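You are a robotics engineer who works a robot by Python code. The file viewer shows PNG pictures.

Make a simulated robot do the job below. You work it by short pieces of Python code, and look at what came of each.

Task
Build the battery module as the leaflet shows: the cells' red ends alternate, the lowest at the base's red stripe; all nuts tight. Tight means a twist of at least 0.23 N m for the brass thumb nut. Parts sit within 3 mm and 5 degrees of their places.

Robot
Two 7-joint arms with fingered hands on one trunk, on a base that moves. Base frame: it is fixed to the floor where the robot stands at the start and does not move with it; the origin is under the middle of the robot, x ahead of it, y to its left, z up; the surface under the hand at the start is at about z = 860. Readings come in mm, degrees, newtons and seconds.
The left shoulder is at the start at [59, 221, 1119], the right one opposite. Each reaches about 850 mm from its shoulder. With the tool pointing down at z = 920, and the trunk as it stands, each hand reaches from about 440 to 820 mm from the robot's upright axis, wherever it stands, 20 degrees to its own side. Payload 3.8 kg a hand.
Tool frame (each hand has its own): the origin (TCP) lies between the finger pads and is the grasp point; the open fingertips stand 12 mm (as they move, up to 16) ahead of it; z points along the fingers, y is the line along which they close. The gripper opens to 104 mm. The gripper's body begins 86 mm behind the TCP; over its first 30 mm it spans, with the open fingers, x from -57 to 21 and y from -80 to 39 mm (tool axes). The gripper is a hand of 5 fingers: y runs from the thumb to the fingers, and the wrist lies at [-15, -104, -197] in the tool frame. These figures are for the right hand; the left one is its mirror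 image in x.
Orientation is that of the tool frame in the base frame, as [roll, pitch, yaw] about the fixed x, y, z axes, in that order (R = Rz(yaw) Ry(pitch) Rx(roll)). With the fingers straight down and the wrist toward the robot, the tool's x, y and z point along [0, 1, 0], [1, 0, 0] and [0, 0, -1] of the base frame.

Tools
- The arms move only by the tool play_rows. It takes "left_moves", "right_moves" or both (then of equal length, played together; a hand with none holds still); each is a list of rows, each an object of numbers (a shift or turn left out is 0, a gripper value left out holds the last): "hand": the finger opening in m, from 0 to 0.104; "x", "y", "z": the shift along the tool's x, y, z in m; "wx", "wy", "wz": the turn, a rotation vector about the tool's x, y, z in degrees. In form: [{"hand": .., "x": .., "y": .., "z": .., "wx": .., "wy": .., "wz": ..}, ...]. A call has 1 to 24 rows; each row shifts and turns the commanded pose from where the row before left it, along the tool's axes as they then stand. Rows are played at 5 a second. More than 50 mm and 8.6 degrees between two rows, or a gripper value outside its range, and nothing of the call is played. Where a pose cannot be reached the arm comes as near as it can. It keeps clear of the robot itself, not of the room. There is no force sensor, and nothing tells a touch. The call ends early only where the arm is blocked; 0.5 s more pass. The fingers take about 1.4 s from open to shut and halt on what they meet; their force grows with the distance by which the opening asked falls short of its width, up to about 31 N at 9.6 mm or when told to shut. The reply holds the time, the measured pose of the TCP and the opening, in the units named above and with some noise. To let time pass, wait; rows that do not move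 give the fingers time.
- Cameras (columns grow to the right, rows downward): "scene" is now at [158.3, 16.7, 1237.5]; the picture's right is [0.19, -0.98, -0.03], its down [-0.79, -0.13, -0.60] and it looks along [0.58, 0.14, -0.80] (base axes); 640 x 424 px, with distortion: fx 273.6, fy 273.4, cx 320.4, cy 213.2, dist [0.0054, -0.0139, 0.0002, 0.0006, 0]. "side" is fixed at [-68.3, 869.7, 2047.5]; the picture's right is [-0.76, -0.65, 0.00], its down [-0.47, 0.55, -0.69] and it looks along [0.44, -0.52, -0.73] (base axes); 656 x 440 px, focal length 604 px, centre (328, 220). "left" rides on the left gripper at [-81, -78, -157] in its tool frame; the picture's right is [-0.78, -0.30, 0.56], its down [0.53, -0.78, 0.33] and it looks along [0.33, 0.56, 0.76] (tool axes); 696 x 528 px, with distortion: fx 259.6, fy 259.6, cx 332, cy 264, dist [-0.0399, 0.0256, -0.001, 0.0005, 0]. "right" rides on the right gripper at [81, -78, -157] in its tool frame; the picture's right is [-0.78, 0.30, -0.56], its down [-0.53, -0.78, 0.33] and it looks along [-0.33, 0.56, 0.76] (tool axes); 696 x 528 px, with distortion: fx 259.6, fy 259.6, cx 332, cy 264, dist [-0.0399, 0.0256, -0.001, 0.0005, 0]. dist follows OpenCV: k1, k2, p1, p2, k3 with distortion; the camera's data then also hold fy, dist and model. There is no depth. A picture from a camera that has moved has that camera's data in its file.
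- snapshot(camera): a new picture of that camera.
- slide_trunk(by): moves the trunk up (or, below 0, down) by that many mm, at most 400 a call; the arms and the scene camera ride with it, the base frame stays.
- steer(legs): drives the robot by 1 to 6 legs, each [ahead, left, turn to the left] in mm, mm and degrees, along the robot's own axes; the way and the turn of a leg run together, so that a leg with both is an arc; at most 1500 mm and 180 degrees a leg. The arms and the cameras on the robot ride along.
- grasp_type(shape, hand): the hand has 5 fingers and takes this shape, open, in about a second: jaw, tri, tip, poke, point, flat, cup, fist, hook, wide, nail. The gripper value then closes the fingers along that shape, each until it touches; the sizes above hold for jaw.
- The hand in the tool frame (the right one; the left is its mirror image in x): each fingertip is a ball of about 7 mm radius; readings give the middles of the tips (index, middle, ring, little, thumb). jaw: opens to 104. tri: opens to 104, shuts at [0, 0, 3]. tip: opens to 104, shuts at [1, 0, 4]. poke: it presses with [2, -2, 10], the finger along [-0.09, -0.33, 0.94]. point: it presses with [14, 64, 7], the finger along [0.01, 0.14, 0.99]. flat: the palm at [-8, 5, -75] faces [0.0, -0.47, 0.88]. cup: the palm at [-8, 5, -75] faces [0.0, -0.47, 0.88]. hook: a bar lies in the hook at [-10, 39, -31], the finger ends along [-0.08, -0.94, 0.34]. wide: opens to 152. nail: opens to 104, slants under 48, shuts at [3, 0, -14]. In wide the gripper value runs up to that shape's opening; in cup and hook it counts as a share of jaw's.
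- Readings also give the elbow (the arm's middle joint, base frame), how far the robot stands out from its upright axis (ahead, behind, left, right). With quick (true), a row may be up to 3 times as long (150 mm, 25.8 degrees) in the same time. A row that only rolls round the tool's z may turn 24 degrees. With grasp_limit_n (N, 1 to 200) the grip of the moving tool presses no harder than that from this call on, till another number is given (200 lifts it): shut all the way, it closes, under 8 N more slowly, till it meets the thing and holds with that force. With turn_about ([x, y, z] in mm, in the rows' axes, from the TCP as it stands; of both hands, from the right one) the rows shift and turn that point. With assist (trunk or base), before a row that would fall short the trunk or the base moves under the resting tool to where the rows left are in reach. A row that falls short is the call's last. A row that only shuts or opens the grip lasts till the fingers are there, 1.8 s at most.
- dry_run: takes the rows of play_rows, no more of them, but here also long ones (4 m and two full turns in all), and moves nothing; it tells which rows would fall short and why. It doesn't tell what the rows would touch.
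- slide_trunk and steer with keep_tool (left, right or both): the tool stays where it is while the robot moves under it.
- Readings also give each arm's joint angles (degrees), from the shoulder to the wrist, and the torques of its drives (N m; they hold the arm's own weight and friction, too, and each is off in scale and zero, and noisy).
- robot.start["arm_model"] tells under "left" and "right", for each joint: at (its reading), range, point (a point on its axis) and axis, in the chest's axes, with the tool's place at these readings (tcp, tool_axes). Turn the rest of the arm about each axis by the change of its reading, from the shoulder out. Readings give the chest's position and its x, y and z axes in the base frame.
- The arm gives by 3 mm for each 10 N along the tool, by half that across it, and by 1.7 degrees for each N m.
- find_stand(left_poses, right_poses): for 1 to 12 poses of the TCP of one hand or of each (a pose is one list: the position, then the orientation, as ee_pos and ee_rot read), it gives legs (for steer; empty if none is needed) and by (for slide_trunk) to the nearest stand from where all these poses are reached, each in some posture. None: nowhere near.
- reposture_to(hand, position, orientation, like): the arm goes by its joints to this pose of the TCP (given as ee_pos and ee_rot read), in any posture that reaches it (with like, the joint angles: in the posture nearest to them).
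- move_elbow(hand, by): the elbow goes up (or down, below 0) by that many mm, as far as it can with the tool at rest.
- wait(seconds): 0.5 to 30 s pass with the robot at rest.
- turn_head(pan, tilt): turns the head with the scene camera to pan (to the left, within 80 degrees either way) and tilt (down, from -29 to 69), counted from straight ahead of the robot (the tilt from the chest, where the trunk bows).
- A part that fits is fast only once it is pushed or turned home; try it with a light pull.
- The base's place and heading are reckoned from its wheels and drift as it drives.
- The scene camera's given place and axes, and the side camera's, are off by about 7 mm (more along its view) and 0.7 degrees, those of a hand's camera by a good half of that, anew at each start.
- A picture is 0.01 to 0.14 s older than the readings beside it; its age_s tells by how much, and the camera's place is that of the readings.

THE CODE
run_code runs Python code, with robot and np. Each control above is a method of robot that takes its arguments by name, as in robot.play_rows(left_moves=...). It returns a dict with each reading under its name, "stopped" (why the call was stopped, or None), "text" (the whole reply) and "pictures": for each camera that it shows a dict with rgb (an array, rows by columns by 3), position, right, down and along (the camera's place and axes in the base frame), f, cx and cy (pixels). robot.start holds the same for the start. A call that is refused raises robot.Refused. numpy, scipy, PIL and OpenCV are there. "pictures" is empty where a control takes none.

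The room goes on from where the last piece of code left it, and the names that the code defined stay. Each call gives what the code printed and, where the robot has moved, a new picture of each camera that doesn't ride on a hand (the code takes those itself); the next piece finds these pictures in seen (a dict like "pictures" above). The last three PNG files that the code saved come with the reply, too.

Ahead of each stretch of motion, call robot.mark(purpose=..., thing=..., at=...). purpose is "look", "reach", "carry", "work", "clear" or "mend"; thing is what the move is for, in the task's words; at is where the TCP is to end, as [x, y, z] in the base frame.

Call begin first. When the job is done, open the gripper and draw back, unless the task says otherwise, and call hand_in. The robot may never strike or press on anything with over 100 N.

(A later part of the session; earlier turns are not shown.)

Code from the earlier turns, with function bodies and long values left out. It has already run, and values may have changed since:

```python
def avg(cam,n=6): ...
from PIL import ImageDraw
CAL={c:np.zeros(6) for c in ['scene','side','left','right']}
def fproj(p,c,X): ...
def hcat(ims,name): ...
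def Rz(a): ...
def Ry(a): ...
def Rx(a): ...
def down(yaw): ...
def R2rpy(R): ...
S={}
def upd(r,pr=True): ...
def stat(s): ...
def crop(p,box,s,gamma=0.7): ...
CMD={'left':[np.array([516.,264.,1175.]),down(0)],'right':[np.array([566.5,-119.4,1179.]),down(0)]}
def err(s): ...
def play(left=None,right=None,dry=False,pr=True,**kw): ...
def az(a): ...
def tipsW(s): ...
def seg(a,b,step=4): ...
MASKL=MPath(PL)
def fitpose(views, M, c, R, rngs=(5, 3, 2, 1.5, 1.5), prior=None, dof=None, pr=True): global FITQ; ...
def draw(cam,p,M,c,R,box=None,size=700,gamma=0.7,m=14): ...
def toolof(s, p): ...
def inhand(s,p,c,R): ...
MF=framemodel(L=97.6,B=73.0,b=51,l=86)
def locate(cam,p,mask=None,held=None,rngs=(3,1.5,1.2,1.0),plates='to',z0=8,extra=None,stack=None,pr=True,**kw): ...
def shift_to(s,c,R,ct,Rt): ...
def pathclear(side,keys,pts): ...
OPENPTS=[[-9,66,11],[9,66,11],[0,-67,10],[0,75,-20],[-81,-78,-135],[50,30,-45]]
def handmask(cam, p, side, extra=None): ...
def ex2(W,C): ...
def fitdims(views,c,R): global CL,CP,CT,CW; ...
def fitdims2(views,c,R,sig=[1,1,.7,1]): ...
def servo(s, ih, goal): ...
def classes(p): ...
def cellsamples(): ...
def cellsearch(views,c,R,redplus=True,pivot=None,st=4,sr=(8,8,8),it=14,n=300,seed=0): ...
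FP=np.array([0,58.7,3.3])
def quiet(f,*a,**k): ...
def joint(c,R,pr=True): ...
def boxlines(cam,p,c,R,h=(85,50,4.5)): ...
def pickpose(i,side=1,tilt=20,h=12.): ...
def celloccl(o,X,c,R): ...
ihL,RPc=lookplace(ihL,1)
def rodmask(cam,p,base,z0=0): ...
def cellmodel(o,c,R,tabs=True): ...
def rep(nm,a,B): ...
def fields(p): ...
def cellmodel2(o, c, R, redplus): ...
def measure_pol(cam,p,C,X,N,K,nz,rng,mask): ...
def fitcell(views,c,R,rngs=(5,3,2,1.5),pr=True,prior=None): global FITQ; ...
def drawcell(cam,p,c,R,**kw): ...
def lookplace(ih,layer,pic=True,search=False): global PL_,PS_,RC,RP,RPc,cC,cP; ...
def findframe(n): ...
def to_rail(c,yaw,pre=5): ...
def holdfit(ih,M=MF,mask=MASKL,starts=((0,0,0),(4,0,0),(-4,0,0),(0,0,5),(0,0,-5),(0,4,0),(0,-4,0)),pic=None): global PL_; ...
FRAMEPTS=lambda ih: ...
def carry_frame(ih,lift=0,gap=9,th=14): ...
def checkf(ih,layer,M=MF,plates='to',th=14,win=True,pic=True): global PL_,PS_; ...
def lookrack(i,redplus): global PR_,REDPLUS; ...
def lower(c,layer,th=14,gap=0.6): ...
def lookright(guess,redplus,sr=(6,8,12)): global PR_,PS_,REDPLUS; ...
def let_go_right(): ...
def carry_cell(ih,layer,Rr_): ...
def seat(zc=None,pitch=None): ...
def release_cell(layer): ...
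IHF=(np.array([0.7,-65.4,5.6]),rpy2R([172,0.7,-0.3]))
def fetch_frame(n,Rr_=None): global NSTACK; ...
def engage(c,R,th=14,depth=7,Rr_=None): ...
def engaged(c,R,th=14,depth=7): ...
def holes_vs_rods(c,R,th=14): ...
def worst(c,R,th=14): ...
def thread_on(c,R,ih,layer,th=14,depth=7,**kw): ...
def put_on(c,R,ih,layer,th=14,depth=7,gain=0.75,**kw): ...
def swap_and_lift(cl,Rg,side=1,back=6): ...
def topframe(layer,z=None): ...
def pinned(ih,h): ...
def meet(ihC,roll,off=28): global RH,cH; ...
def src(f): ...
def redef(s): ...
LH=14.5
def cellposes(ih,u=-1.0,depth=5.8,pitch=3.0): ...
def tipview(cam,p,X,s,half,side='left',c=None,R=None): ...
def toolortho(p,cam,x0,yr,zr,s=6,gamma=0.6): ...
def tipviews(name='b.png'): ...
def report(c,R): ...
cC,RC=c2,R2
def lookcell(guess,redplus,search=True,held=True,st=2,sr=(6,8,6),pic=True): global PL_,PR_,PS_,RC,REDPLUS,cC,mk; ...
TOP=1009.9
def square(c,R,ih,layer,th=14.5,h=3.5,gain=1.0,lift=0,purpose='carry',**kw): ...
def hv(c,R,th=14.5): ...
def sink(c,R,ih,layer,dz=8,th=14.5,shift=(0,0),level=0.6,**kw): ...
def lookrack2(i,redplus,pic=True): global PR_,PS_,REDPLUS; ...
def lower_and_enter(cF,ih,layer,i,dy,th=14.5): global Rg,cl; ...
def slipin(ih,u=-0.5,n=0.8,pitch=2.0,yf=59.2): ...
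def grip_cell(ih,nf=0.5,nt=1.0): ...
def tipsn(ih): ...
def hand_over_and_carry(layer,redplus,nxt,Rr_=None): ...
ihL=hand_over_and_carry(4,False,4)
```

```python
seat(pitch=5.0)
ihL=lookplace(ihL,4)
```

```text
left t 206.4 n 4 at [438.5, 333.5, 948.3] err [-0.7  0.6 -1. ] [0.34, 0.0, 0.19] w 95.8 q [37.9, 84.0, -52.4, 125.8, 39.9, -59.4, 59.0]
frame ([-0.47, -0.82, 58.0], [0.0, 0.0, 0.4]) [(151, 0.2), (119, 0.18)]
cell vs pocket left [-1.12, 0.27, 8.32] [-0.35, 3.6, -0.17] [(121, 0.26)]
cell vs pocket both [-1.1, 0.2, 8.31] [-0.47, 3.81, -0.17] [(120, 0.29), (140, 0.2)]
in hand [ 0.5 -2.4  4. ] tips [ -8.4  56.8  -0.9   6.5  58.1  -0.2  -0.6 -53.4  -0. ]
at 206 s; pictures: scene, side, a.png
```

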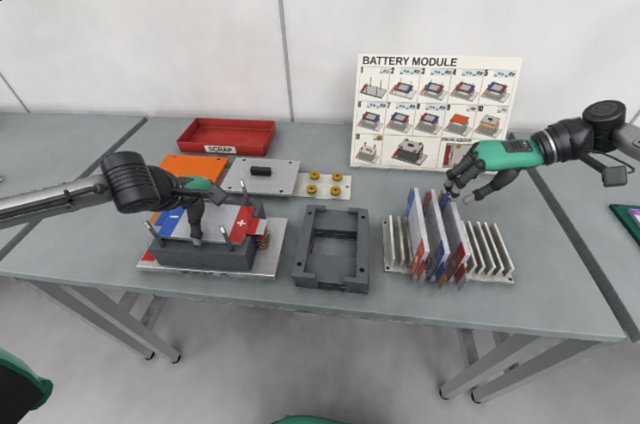

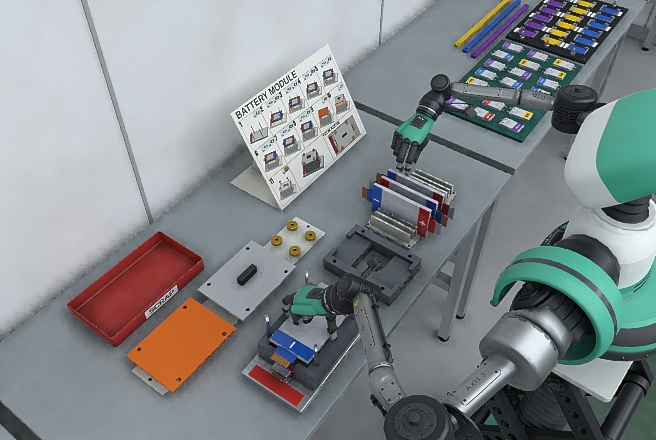

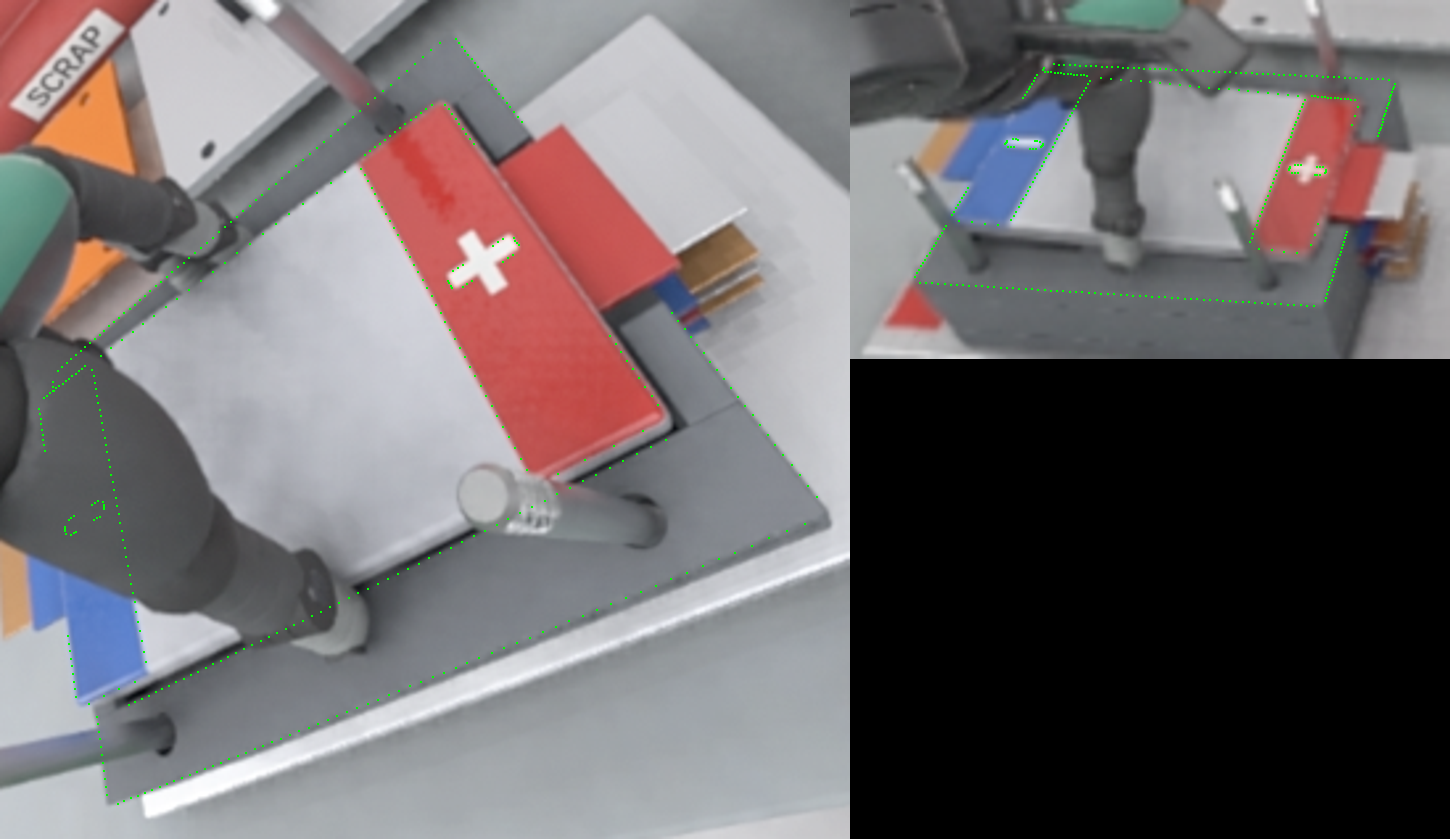

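```python
def nudge(pitch=5.5):
    d=RP.T@(cC-cP);th=np.radians(pitch);zc=max(5.2,tipsn(ihL).max()+7.4)
    u=84.3*np.cos(th)-4.5*np.sin(th)-84.3+0.3
    p,R=shift_to('left',cC,RC,cP+RP@[u,0,min(zc,d[2])],RPc@Ry(pitch))
    robot.mark(purpose='carry',thing='cell',at=p.round().tolist())
    play([dict(p=p,R=R,n=2)])
def open_up(layer):
    p,R=CMD['left']
    robot.mark(purpose='clear',thing='cell',at=(p+[0,0,15]).round().tolist())
    play([dict(p=p+[0,0,0.3],h=0.104,n=1),dict(p=p+[0,0,0.8],n=2),dict(p=p+[0,0,15],n=2)])
    lookplace([cP+[0,0,-5],RPc],layer)
nudge();ihL=lookplace(ihL,4)
```

```text
left t 207.3 n 2 at [437.6, 334.2, 948.6] err [-1.8  0.8  0.3] [0.28, -0.29, 0.35] w 95.8 q [38.1, 83.1, -52.5, 125.8, 38.9, -61.6, 58.5]
frame ([-0.45, -0.97, 58.0], [0.0, 0.0, 0.32]) [(139, 0.19), (120, 0.17)]
cell vs pocket left [0.4, 0.26, 7.57] [-0.27, 5.03, -0.27] [(121, 0.27)]
cell vs pocket both [0.38, 0.23, 7.75] [-0.32, 5.09, -0.24] [(120, 0.27), (136, 0.2)]
in hand [ 0.5 -2.4  3.9] tips [ -8.3  56.7  -0.7   6.6  58.   -0.2  -0.7 -53.4  -0. ]
at 207 s; pictures: scene, side, a.png
```

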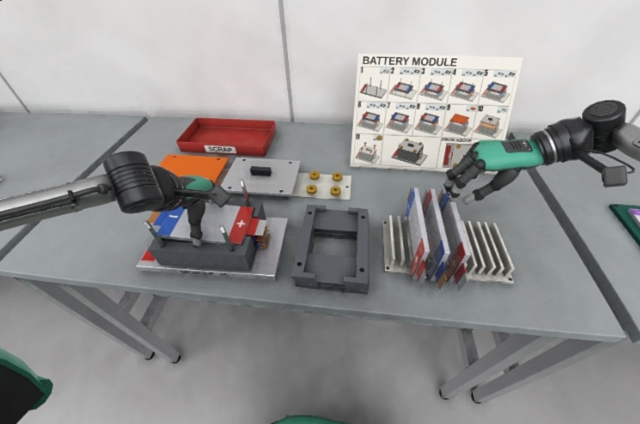

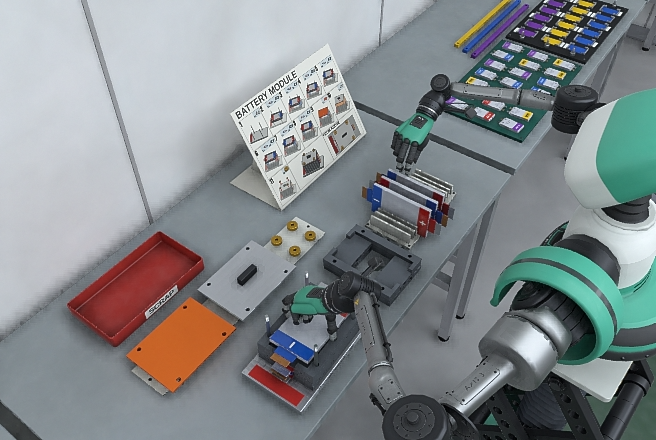

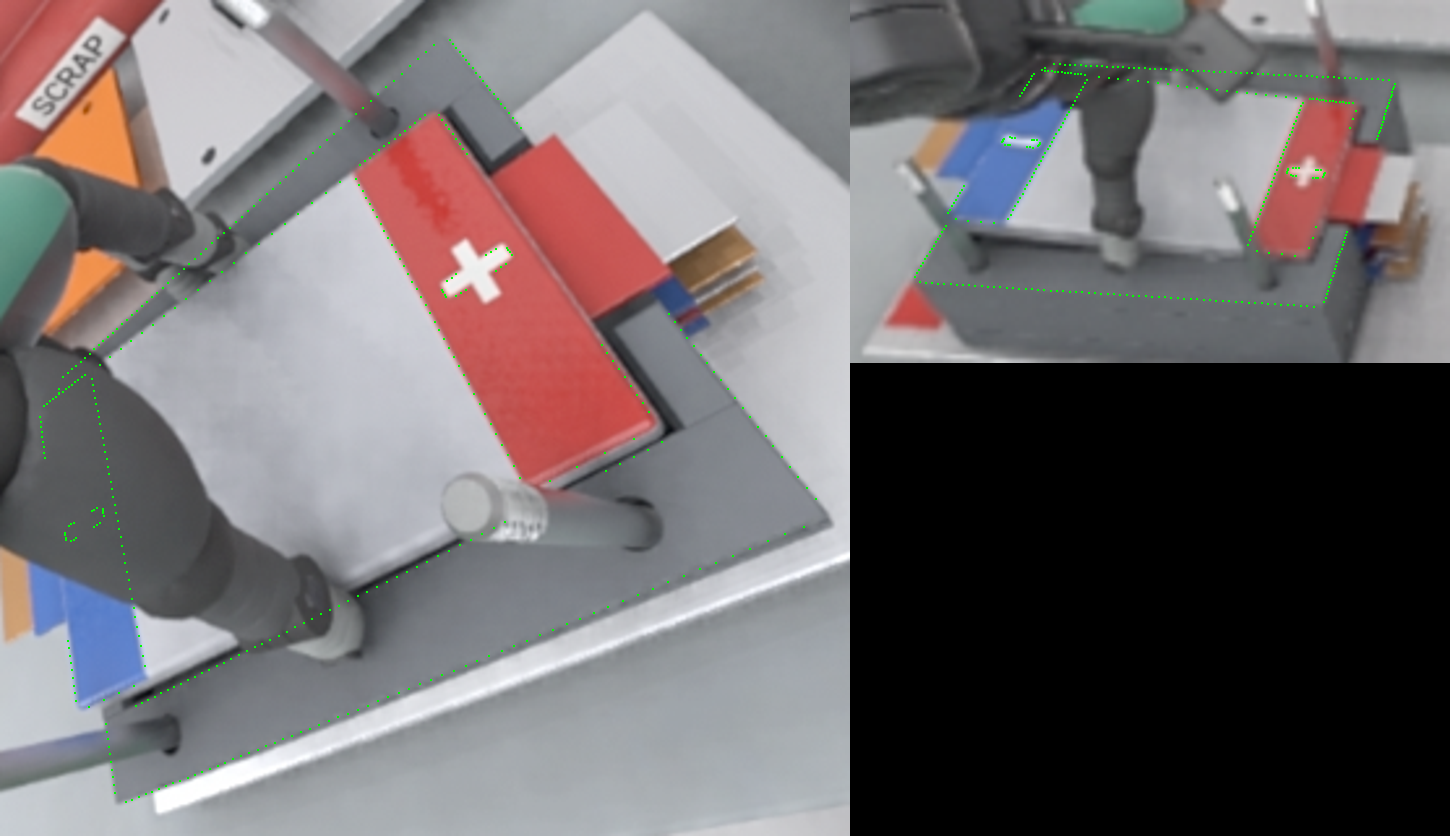

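```python
p,R=CMD['left'];p=p+RP@[-0.7,-0.2,-0.3]
robot.mark(purpose='clear',thing='cell',at=(p+[0,0,15]).round().tolist())
play([dict(p=p,n=1),dict(p=p+[0,0,0.3],h=0.104,n=1),dict(p=p+[0,0,0.8],n=2),dict(p=p+[0,0,15],n=2)])
_=lookplace([cP+[0,0,-5],RPc],4)
```

```text
left t 209.4 n 6 at [437.1, 332.3, 964.0] err [-2.6 -0.4  1. ] [0.28, -0.29, 0.25] w 96.1 q [39.3, 83.6, -51.2, 126.7, 41.1, -63.1, 57.4]
frame ([-0.29, -0.37, 58.0], [0.0, 0.0, 0.26]) [(221, 0.21), (159, 0.14)]
cell vs pocket left [-0.86, -0.09, -5.22] [-0.28, -0.19, -0.29] [(122, 0.2)]
cell vs pocket both [-0.85, -0.01, -5.13] [-0.38, -0.22, -0.24] [(121, 0.2), (146, 0.19)]
in hand [-1.9 -2.5 31.2] tips [ -9.3  56.5 -27.3   6.3  61.4 -28.4  -2.  -58.7 -29.1]
at 210 s; pictures: scene, side, a.png
```

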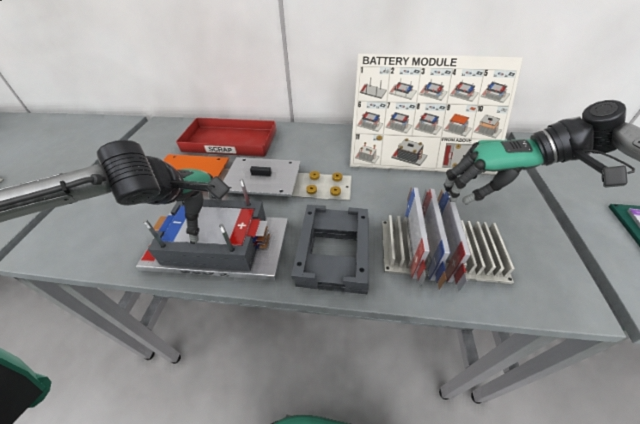

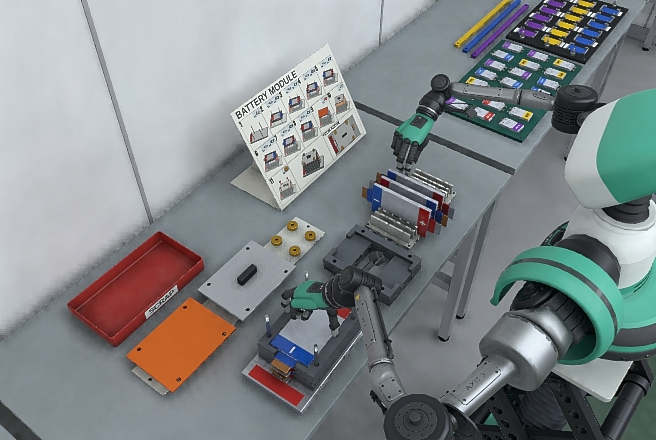

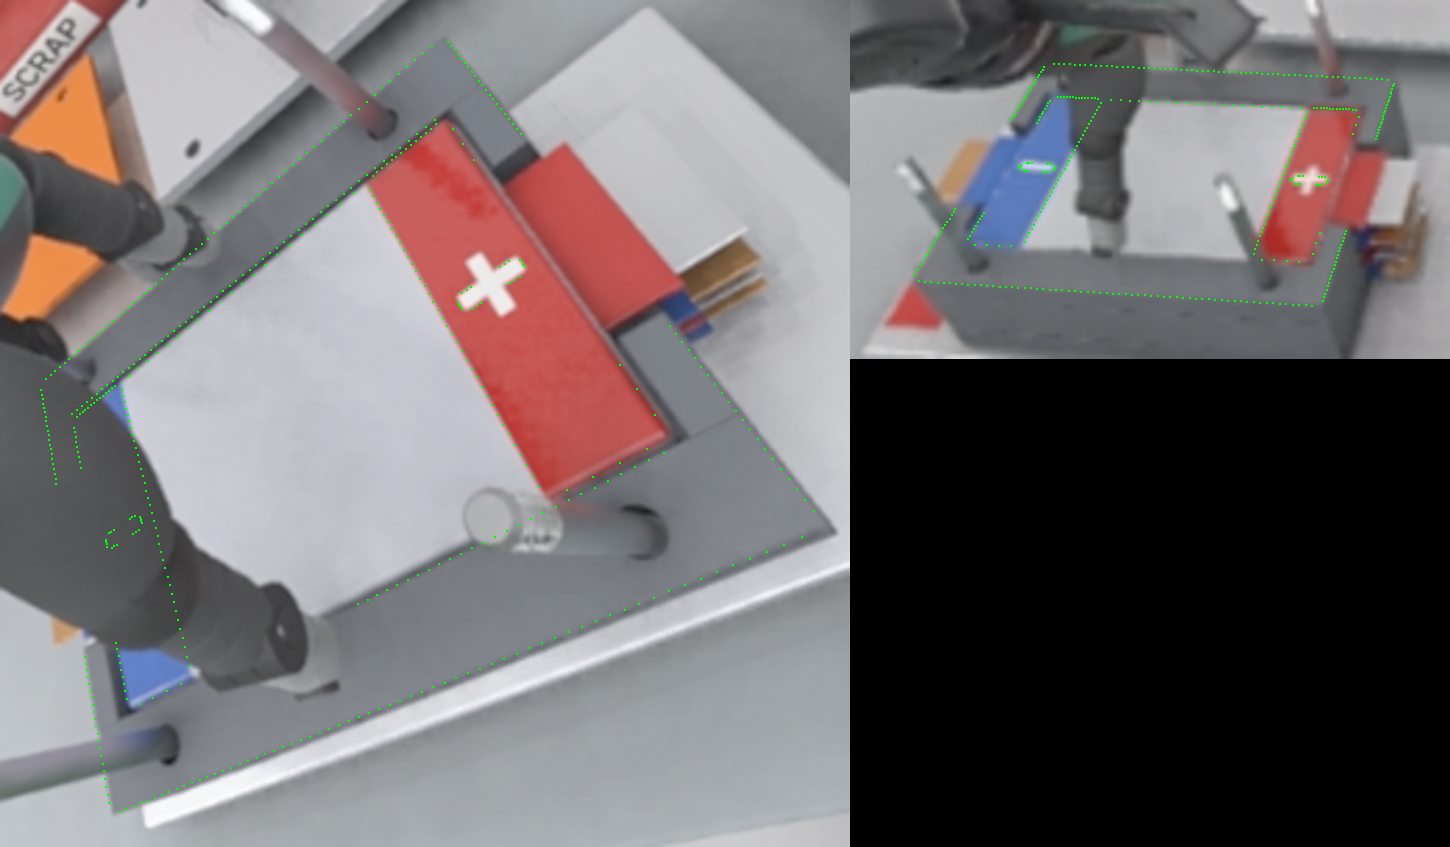

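```python
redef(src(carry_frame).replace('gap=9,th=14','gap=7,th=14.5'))
cF,RF,ih=fetch_frame(3)
H=hv(cF,RF)
```

```text
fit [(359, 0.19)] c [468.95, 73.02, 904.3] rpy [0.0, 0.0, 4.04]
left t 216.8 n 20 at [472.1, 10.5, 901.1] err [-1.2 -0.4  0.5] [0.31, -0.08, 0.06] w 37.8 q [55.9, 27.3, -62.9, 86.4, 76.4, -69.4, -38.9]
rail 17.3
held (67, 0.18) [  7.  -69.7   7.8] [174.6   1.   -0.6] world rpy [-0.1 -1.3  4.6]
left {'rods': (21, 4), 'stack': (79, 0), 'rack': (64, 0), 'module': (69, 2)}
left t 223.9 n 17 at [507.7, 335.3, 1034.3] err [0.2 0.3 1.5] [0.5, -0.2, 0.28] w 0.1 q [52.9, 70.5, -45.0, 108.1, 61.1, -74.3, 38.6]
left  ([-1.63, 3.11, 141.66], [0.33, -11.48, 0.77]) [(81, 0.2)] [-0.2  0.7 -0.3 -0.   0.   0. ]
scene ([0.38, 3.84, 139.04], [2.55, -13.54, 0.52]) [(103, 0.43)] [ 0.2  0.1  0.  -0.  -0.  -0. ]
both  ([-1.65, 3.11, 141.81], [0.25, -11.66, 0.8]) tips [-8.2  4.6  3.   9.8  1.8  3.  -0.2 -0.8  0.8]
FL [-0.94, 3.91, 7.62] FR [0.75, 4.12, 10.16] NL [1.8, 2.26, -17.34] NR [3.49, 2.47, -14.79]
at 224 s; pictures: scene, side, a.png
```

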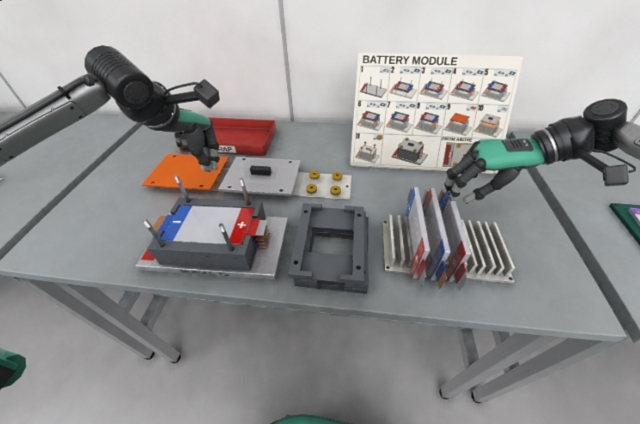

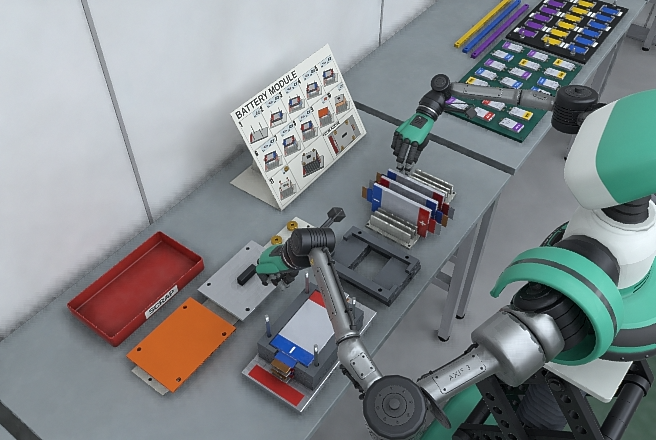

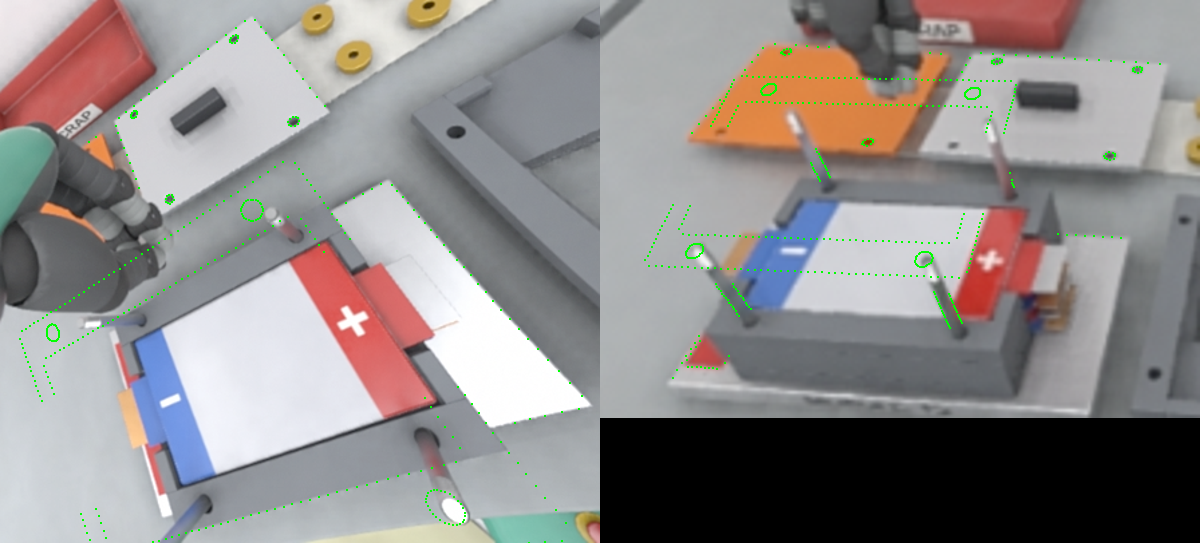

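```python
PS_=avg('scene',6);PL_=avg('left',4);PR_=avg('right',4);PD_=avg('side',4)
c0=np.array([468.95,73.02,905.8])
c,R=fitpose([('scene',PS_,None,1),('left',PL_,MASKL,1)],MF,c0,Rz(4.0),rngs=(6,4,3,2,1.5,1))
c2,R2=fitpose([('scene',PS_,None,1)],MF,c,R,rngs=(3,2,1.5,1))
hcat([crop(PS_,(270,185,390,305),6,0.6),draw('scene',PS_,MF,c,R,size=720)],'a.png')
hcat([crop(PL_,(460,120,696,420),3,0.6),crop(PD_,(310,210,440,320),6,0.6)],'b.png')
```

```text
fit [(253, 0.46), (36, 0.28)] c [473.28, 73.98, 901.8] rpy [1.03, -0.52, 6.0]
fit [(234, 0.21)] c [464.49, 73.4, 914.19] rpy [-1.03, 1.41, 4.22]
at 224 s; pictures: a.png, b.png
```

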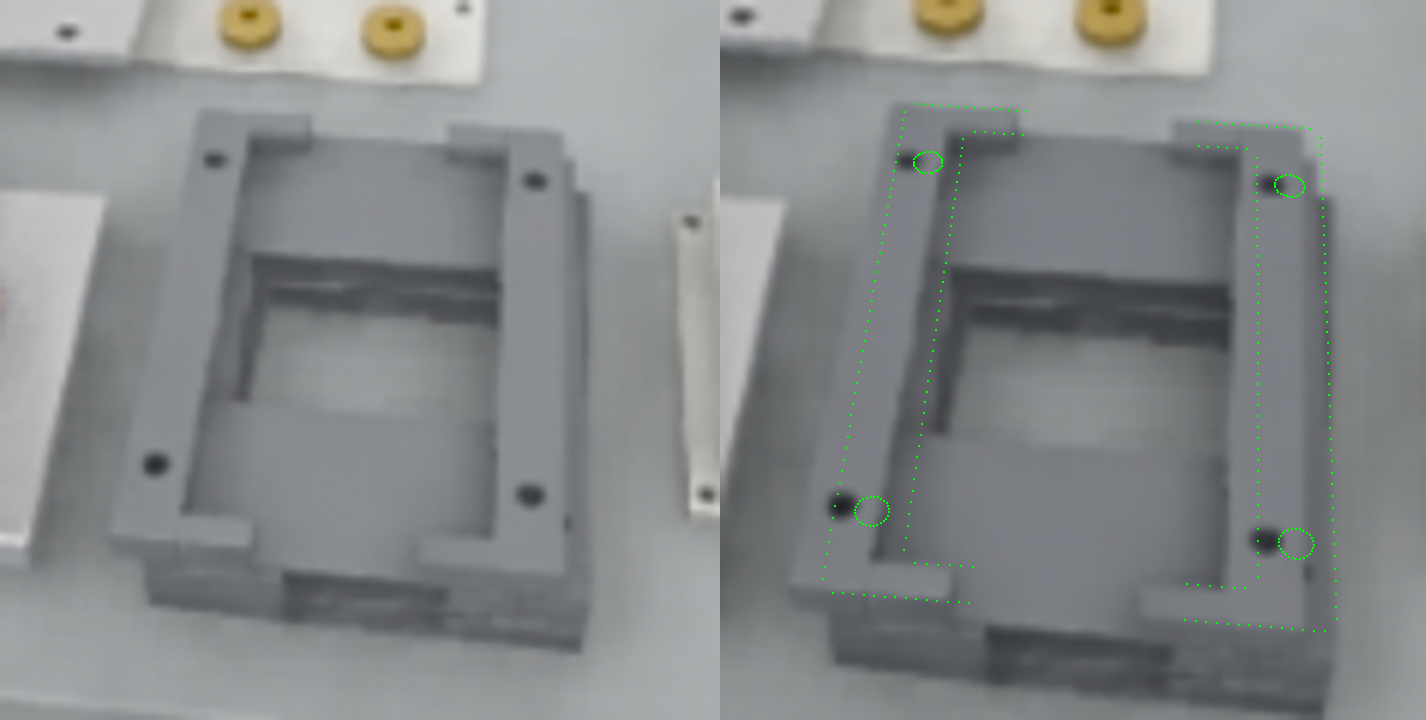

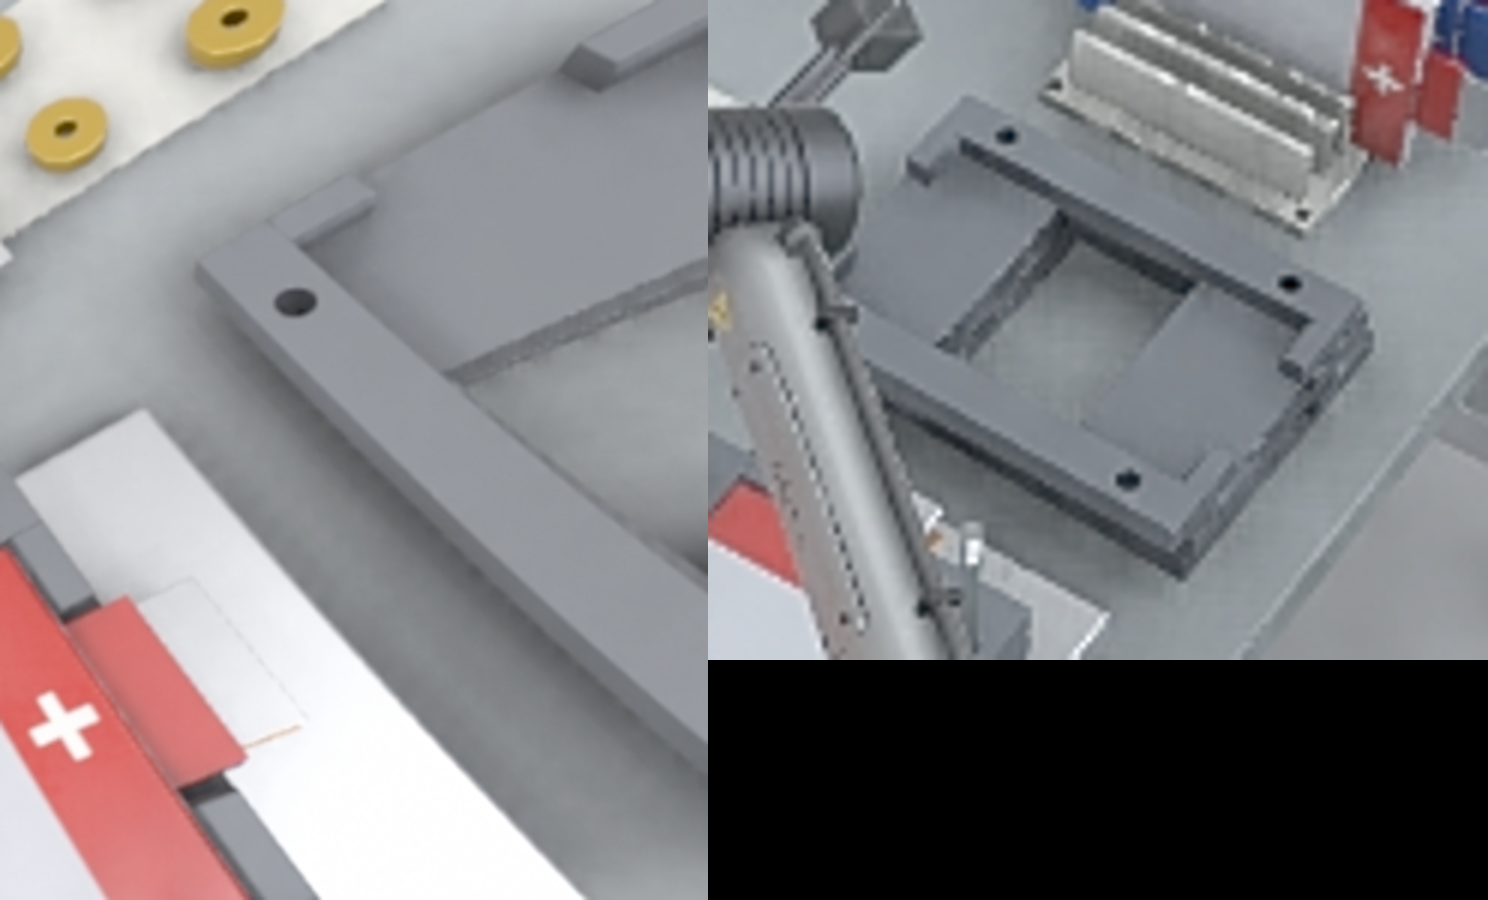

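```python
for cam,p,m in(('left',PL_,MASKL),('scene',PS_,handmask('scene',PS_,'left'))): locate(cam,p,m,stack=58,z0=66,pr=True)
for y0 in (80,83):
    c,R=fitpose([('scene',PS_,None,1),('left',PL_,MASKL,1)],MF,np.array([470,y0,905.]),Rz(4.0),rngs=(4,3,2,1.5,1))
    c2,R2=fitpose([('scene',PS_,None,1)],MF,c,R,rngs=(2,1.5,1),dof=[1,1,1,0,0,1])
cS,RS=c,R
def drawpts(cam,p,Xs,box,s,gamma=0.6):
    im=crop(p,box,s,gamma);d=ImageDraw.Draw(im)
    for X,col in Xs:
        for a in (fproj(p,p.get('C',CAL[cam]),X)-box[:2]+.5)*s: d.ellipse([a[0]-1,a[1]-1,a[0]+1,a[1]+1],fill=col)
    return im
def outl(c,R,L=97.5,B=73): return c+np.vstack([seg([-L,s*B,0],[L,s*B,0],6)[0] for s in(1,-1)]+[seg([s*L,-B,0],[s*L,B,0],6)[0] for s in(1,-1)])@R.T
hcat([draw('scene',PS_,MF,c,R,size=700),drawpts('scene',PS_,[(outl(np.array([470,70,891.3]),Rz(4.2)),(255,255,0)),(outl(np.array([470,68,862.3]),Rz(4.2)),(255,0,255))],(270,185,390,305),6),],'a.png')
draw('left',PL_,MF,c,R,size=800).save('b.png')
```

```text
loc left 257 0.18 [0.06, 1.02, -0.05, 0.02, -0.0, -0.01]
loc scene 304 0.14 [0.25, 0.08, 0.06, -0.01, 0.0, -0.01]
fit [(366, 0.15), (118, 0.22)] c [472.51, 81.28, 901.83] rpy [-0.05, -0.34, 5.04]
fit [(365, 0.14)] c [472.35, 81.23, 902.09] rpy [-0.05, -0.34, 4.96]
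fit [(366, 0.15), (117, 0.22)] c [472.49, 81.27, 901.84] rpy [-0.06, -0.33, 5.04]
fit [(365, 0.15)] c [472.32, 81.23, 902.12] rpy [-0.06, -0.33, 4.95]
at 224 s; pictures: a.png, b.png
```

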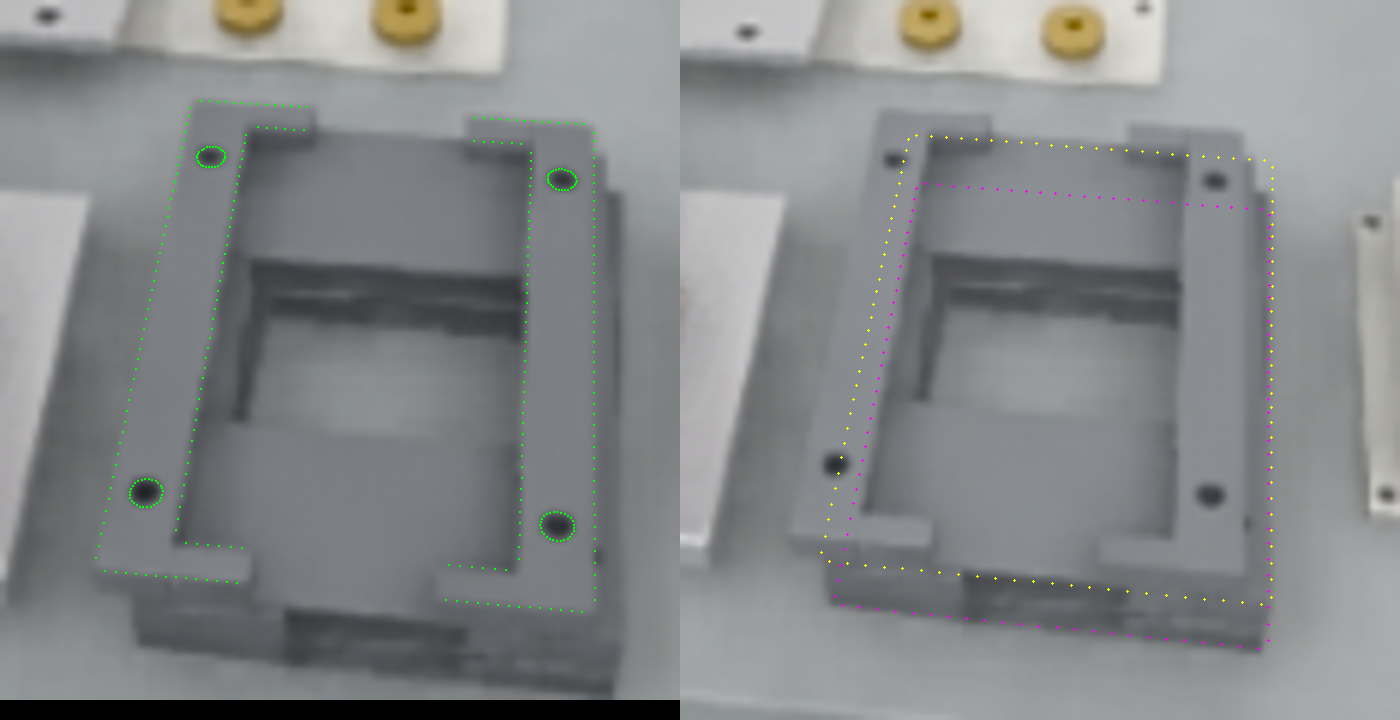

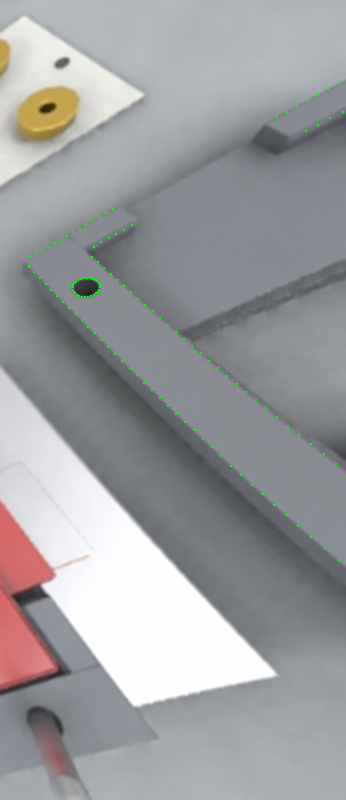

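```python
TABLE=858.5
def findframe(n,c0):
    p=avg('scene',3);c0=np.array([c0[0],c0[1],TABLE+LH*n])
    c,R=fitpose([('scene',p,None,1)],MF,c0,Rz(4.4),rngs=(3,2,1.5,1),dof=[1,1,0,0,0,1]);draw('scene',p,MF,c,R,size=600).save('b.png');return c,R2rpy(R)[2],p
def to_rail(c,yaw,pre=2.5,up=True):
    R=down(yaw-90)@Rx(pre);g=c+(62+22-0.5)*az(yaw-90)+[0,0,-7.6]-R@[0,22,3.8]
    pl=CMD['left'][0];up_=np.array([pl[0],pl[1],max(pl[2],TOP+22)]);hov=g+[0,0,0];hov[2]=max(g[2]+35,985)
    L=([dict(p=up_,h=0.07,v=32)] if up else [])+[dict(p=hov,R=R,via=(up_+hov)/2+[0,-30,75 if up else 55],h=0.031,n=13),dict(p=g+[0,0,14],v=30),dict(p=g,n=2)]
    return L,g,R
def grip_rail(g):
    play([dict(h=0.0,n=1)],grasp_limit_n=18,pr=False);t=tipsW('left')[[0,1,4]];print('rail',S['left_gripper_width'],'tips z',t[:,2],err('left'));assert 12.5<S['left_gripper_width']<19
L,g,Rs=to_rail(np.array([472.4,81.25,902.0]),5.0,up=False)
pathclear('left',L[:1],OPENPTS)
robot.mark(purpose='mend',thing='frame',at=g.round().tolist())
play(L);print(tipsW('left')[[0,1,4]])
PL_=avg('left',3);c,R=fitpose([('left',PL_,MASKL,1)],MF,np.array([472.4,81.25,902.0]),Rz(5),rngs=(4,3,2,1.5,1));print('tips in frame',((tipsW('left')[[0,1,4]]-c)@R).ravel())
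draw('left',PL_,MF,c,R,size=800).save('a.png')
```

```text
left {'rods': (57, 2), 'stack': (85, 12), 'rack': (10, 12), 'module': (98, 0)}
left t 227.9 n 18 at [477.7, 18.3, 899.1] err [-0.1 -1.5 -0.1] [0.08, 0.21, 0.1] w 31.2 q [54.5, 28.9, -61.0, 86.1, 78.5, -67.8, -41.2]
[[470.5  -4.7 894.1]
 [489.3  -3.2 893.6]
 [475.9  40.7 896.6]]
fit [(118, 0.42)] c [472.57, 83.11, 902.96] rpy [-1.79, 0.29, 5.54]
tips in frame [-10.5 -86.9 -11.6   8.4 -87.2 -12.   -0.8 -42.3  -7.7]
at 228 s; pictures: scene, side, a.png
```

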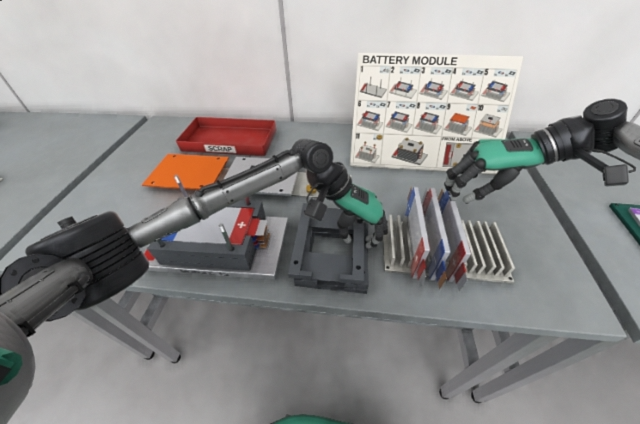

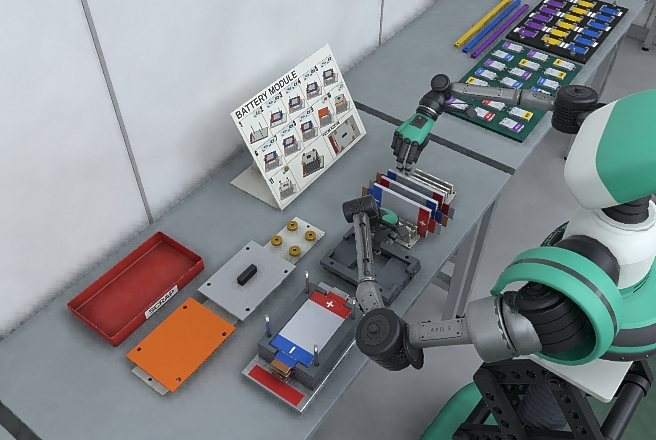

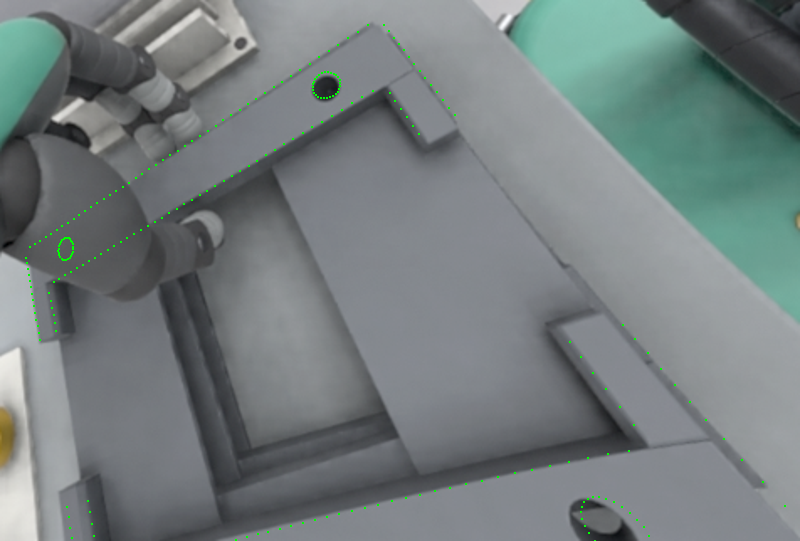

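```python
def lift_frame(g):
    robot.mark(purpose='carry',thing='frame',at=[502,341,1028])
    play([dict(p=g+[0,0,5],n=1),dict(p=[g[0],g[1],max(g[2]+40,975)],v=22)],pr=False);print('w',S['left_gripper_width']);assert S['left_gripper_width']>11
    c,R,ih=holdfit(IHF);print('tips in frame',((np.array(S['left_fingertips'])[[0,1,4]]-ih[0])@ih[1]).ravel());assert np.abs(ih[0]-IHF[0]).max()<7 and FITQ[0][0]>120
    return ih
g=g+[0,2.5,0.6]
robot.mark(purpose='reach',thing='frame',at=g.round().tolist())
play([dict(p=g,h=0.0,n=1),dict(n=1)],grasp_limit_n=18);print(tipsW('left')[[0,1,4]]);assert 12.5<S['left_gripper_width']<19
ih=lift_frame(g);NSTACK=2
```

```text
left t 228.8 n 2 at [477.0, 21.2, 901.0] err [-0.8 -1.1  1.2] [0.08, 0.21, 0.1] w 22.2 q [54.4, 29.4, -60.8, 86.5, 78.7, -68.0, -41.2]
[[469.4   0.8 896.3]
 [488.6  -0.3 895.5]
 [475.8  37.4 898.9]]
Traceback (most recent call last):
  File "code118", line 8, in <module>
    play([dict(p=g,h=0.0,n=1),dict(n=1)],grasp_limit_n=18);print(tipsW('left')[[0,1,4]]);assert 12.5<S['left_gripper_width']<19
                                                                                                ^^^^^^^^^^^^^^^^^^^^^^^^^^^^^^^
AssertionError
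at 229 s; pictures: scene, side
```

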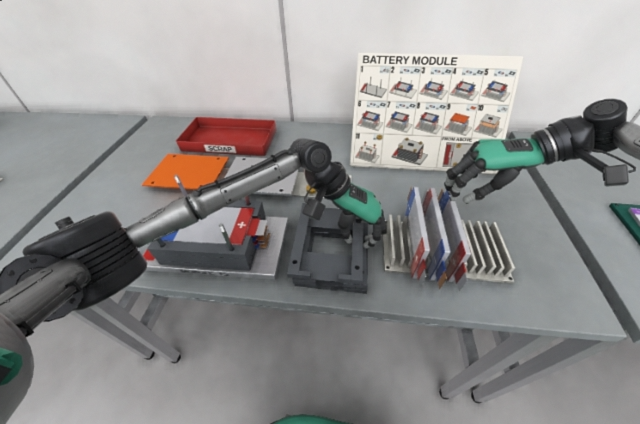

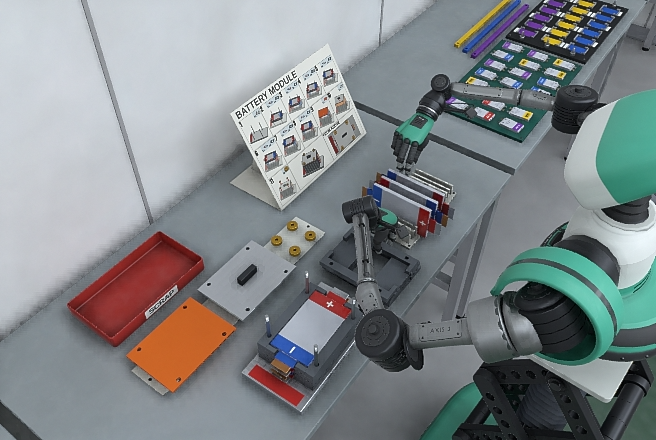

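```python
def fresh(n=4):
    rs=[robot.snapshot(camera='left') for i in range(n)]
    if 'left_ee_pos' in rs[-1]:
        upd(rs[-1],False)
        for k in ('left_ee_pos','right_ee_pos','left_fingertips','right_fingertips','left_gripper_width','right_gripper_width'):
            if all(k in r for r in rs): S[k]=np.mean([r[k] for r in rs],0).round(2).tolist()
    return rs
rs=fresh();print([ (r.get('t'),r.get('left_gripper_width'),r.get('left_ee_pos')) for r in rs]);print(rs[-1]['text'][:600])
stat('left');print(tipsW('left')[[0,1,4]])
PL_=avg('left',3);PS_=avg('scene',3);ms=handmask('scene',PS_,'left')
c,R=fitpose([('left',PL_,MASKL,1),('scene',PS_,ms,1)],MF,np.array([472.4,81.25,902.0]),Rz(5),rngs=(3,2,1.5,1));print('tips in frame',((tipsW('left')[[0,1,4]]-c)@R).ravel())
hcat([draw('left',PL_,MF,c,R,size=800),crop(PL_,(230,170,400,320),4)],'a.png')
```

```text
[(None, None, None), (None, None, None), (None, None, None), (None, None, None)]
taken
left [477.0, 21.2, 901.0] [-177.4, 0.2, 5.1] w 22.2 q [54.4, 29.4, -60.8, 86.5, 78.7, -68.0, -41.2] tq [14.7, 1.75, 5.39, 5.31, 0.03, 0.24, -0.11] tips [[-9.4, 19.8, 3.8], [9.7, 22.7, 4.4], [24.9, -6.7, -56.6], [35.9, -8.7, -62.7], [0.2, -16.1, 2.8]]
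[[469.4   0.8 896.3]
 [488.6  -0.3 895.5]
 [475.8  37.4 898.9]]
fit [(65, 0.29), (294, 0.18)] c [471.77, 81.67, 902.23] rpy [0.5, 0.54, 4.54]
tips in frame [ -8.7 -80.4  -5.3  10.4 -83.1  -5.9   0.5 -44.5  -2.9]
at 229 s; pictures: a.png
```

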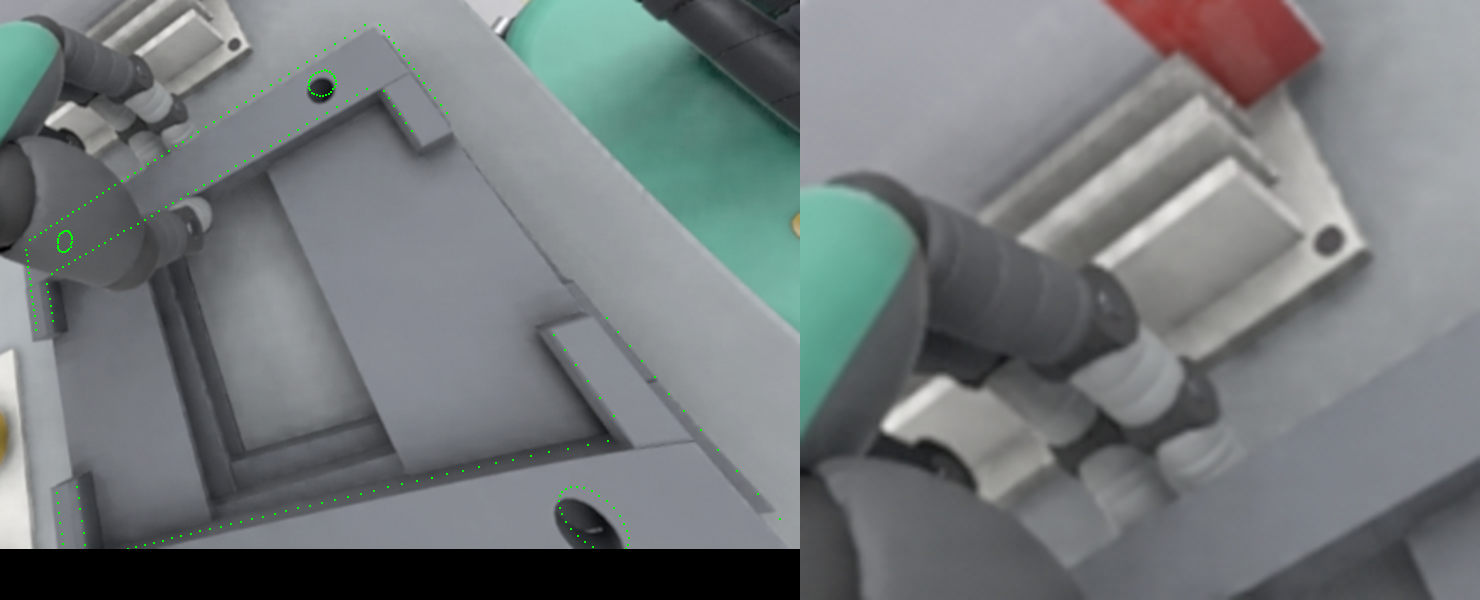

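```python
PL_=avg('left',6);tp,tR=toolof('left',PL_)
res=[]
for dy in(0,3,6):
  for dz in(-4,-2,0,2):
    c,R=fitpose([('left',PL_,MASKL,1)],MF,np.array([472.4,81.25+dy,902.0+dz]),Rz(5),rngs=(4,3,2,1.5,1),pr=False);res.append((FITQ[0][0]/(0.25+FITQ[0][1]),c,R,FITQ))
res.sort(key=lambda x:-x[0])
for r_ in res[:4]: print(r_[3],r_[1],R2rpy(r_[2]))
_,c,R,_=res[0];ih=inhand('left',PL_,c,R);print('tips in frame',((np.array(S['left_fingertips'])[[0,1,4]]-ih[0])@ih[1]).ravel(),tp)
hcat([draw('left',PL_,MF,c,R,size=800),crop(PS_,(335,200,395,275),8,0.6)],'a.png')
```

```text
[(160, 0.21)] [473.6  83.9 901.2] [0.1 0.9 4.4]
[(119, 0.13)] [472.7  83.5 902.6] [-0.1 -0.4  4.1]
[(120, 0.14)] [472.4  83.7 901.6] [0.1 0.6 4.4]
[(99, 0.12)] [472.8  85.  895.5] [ 1.8 -0.3  4.2]
tips in frame [-10.  -81.8  -6.1   9.2 -84.5  -6.6  -0.8 -45.9  -3.4] [477.5  21.9 899.7]
at 229 s; pictures: a.png
```

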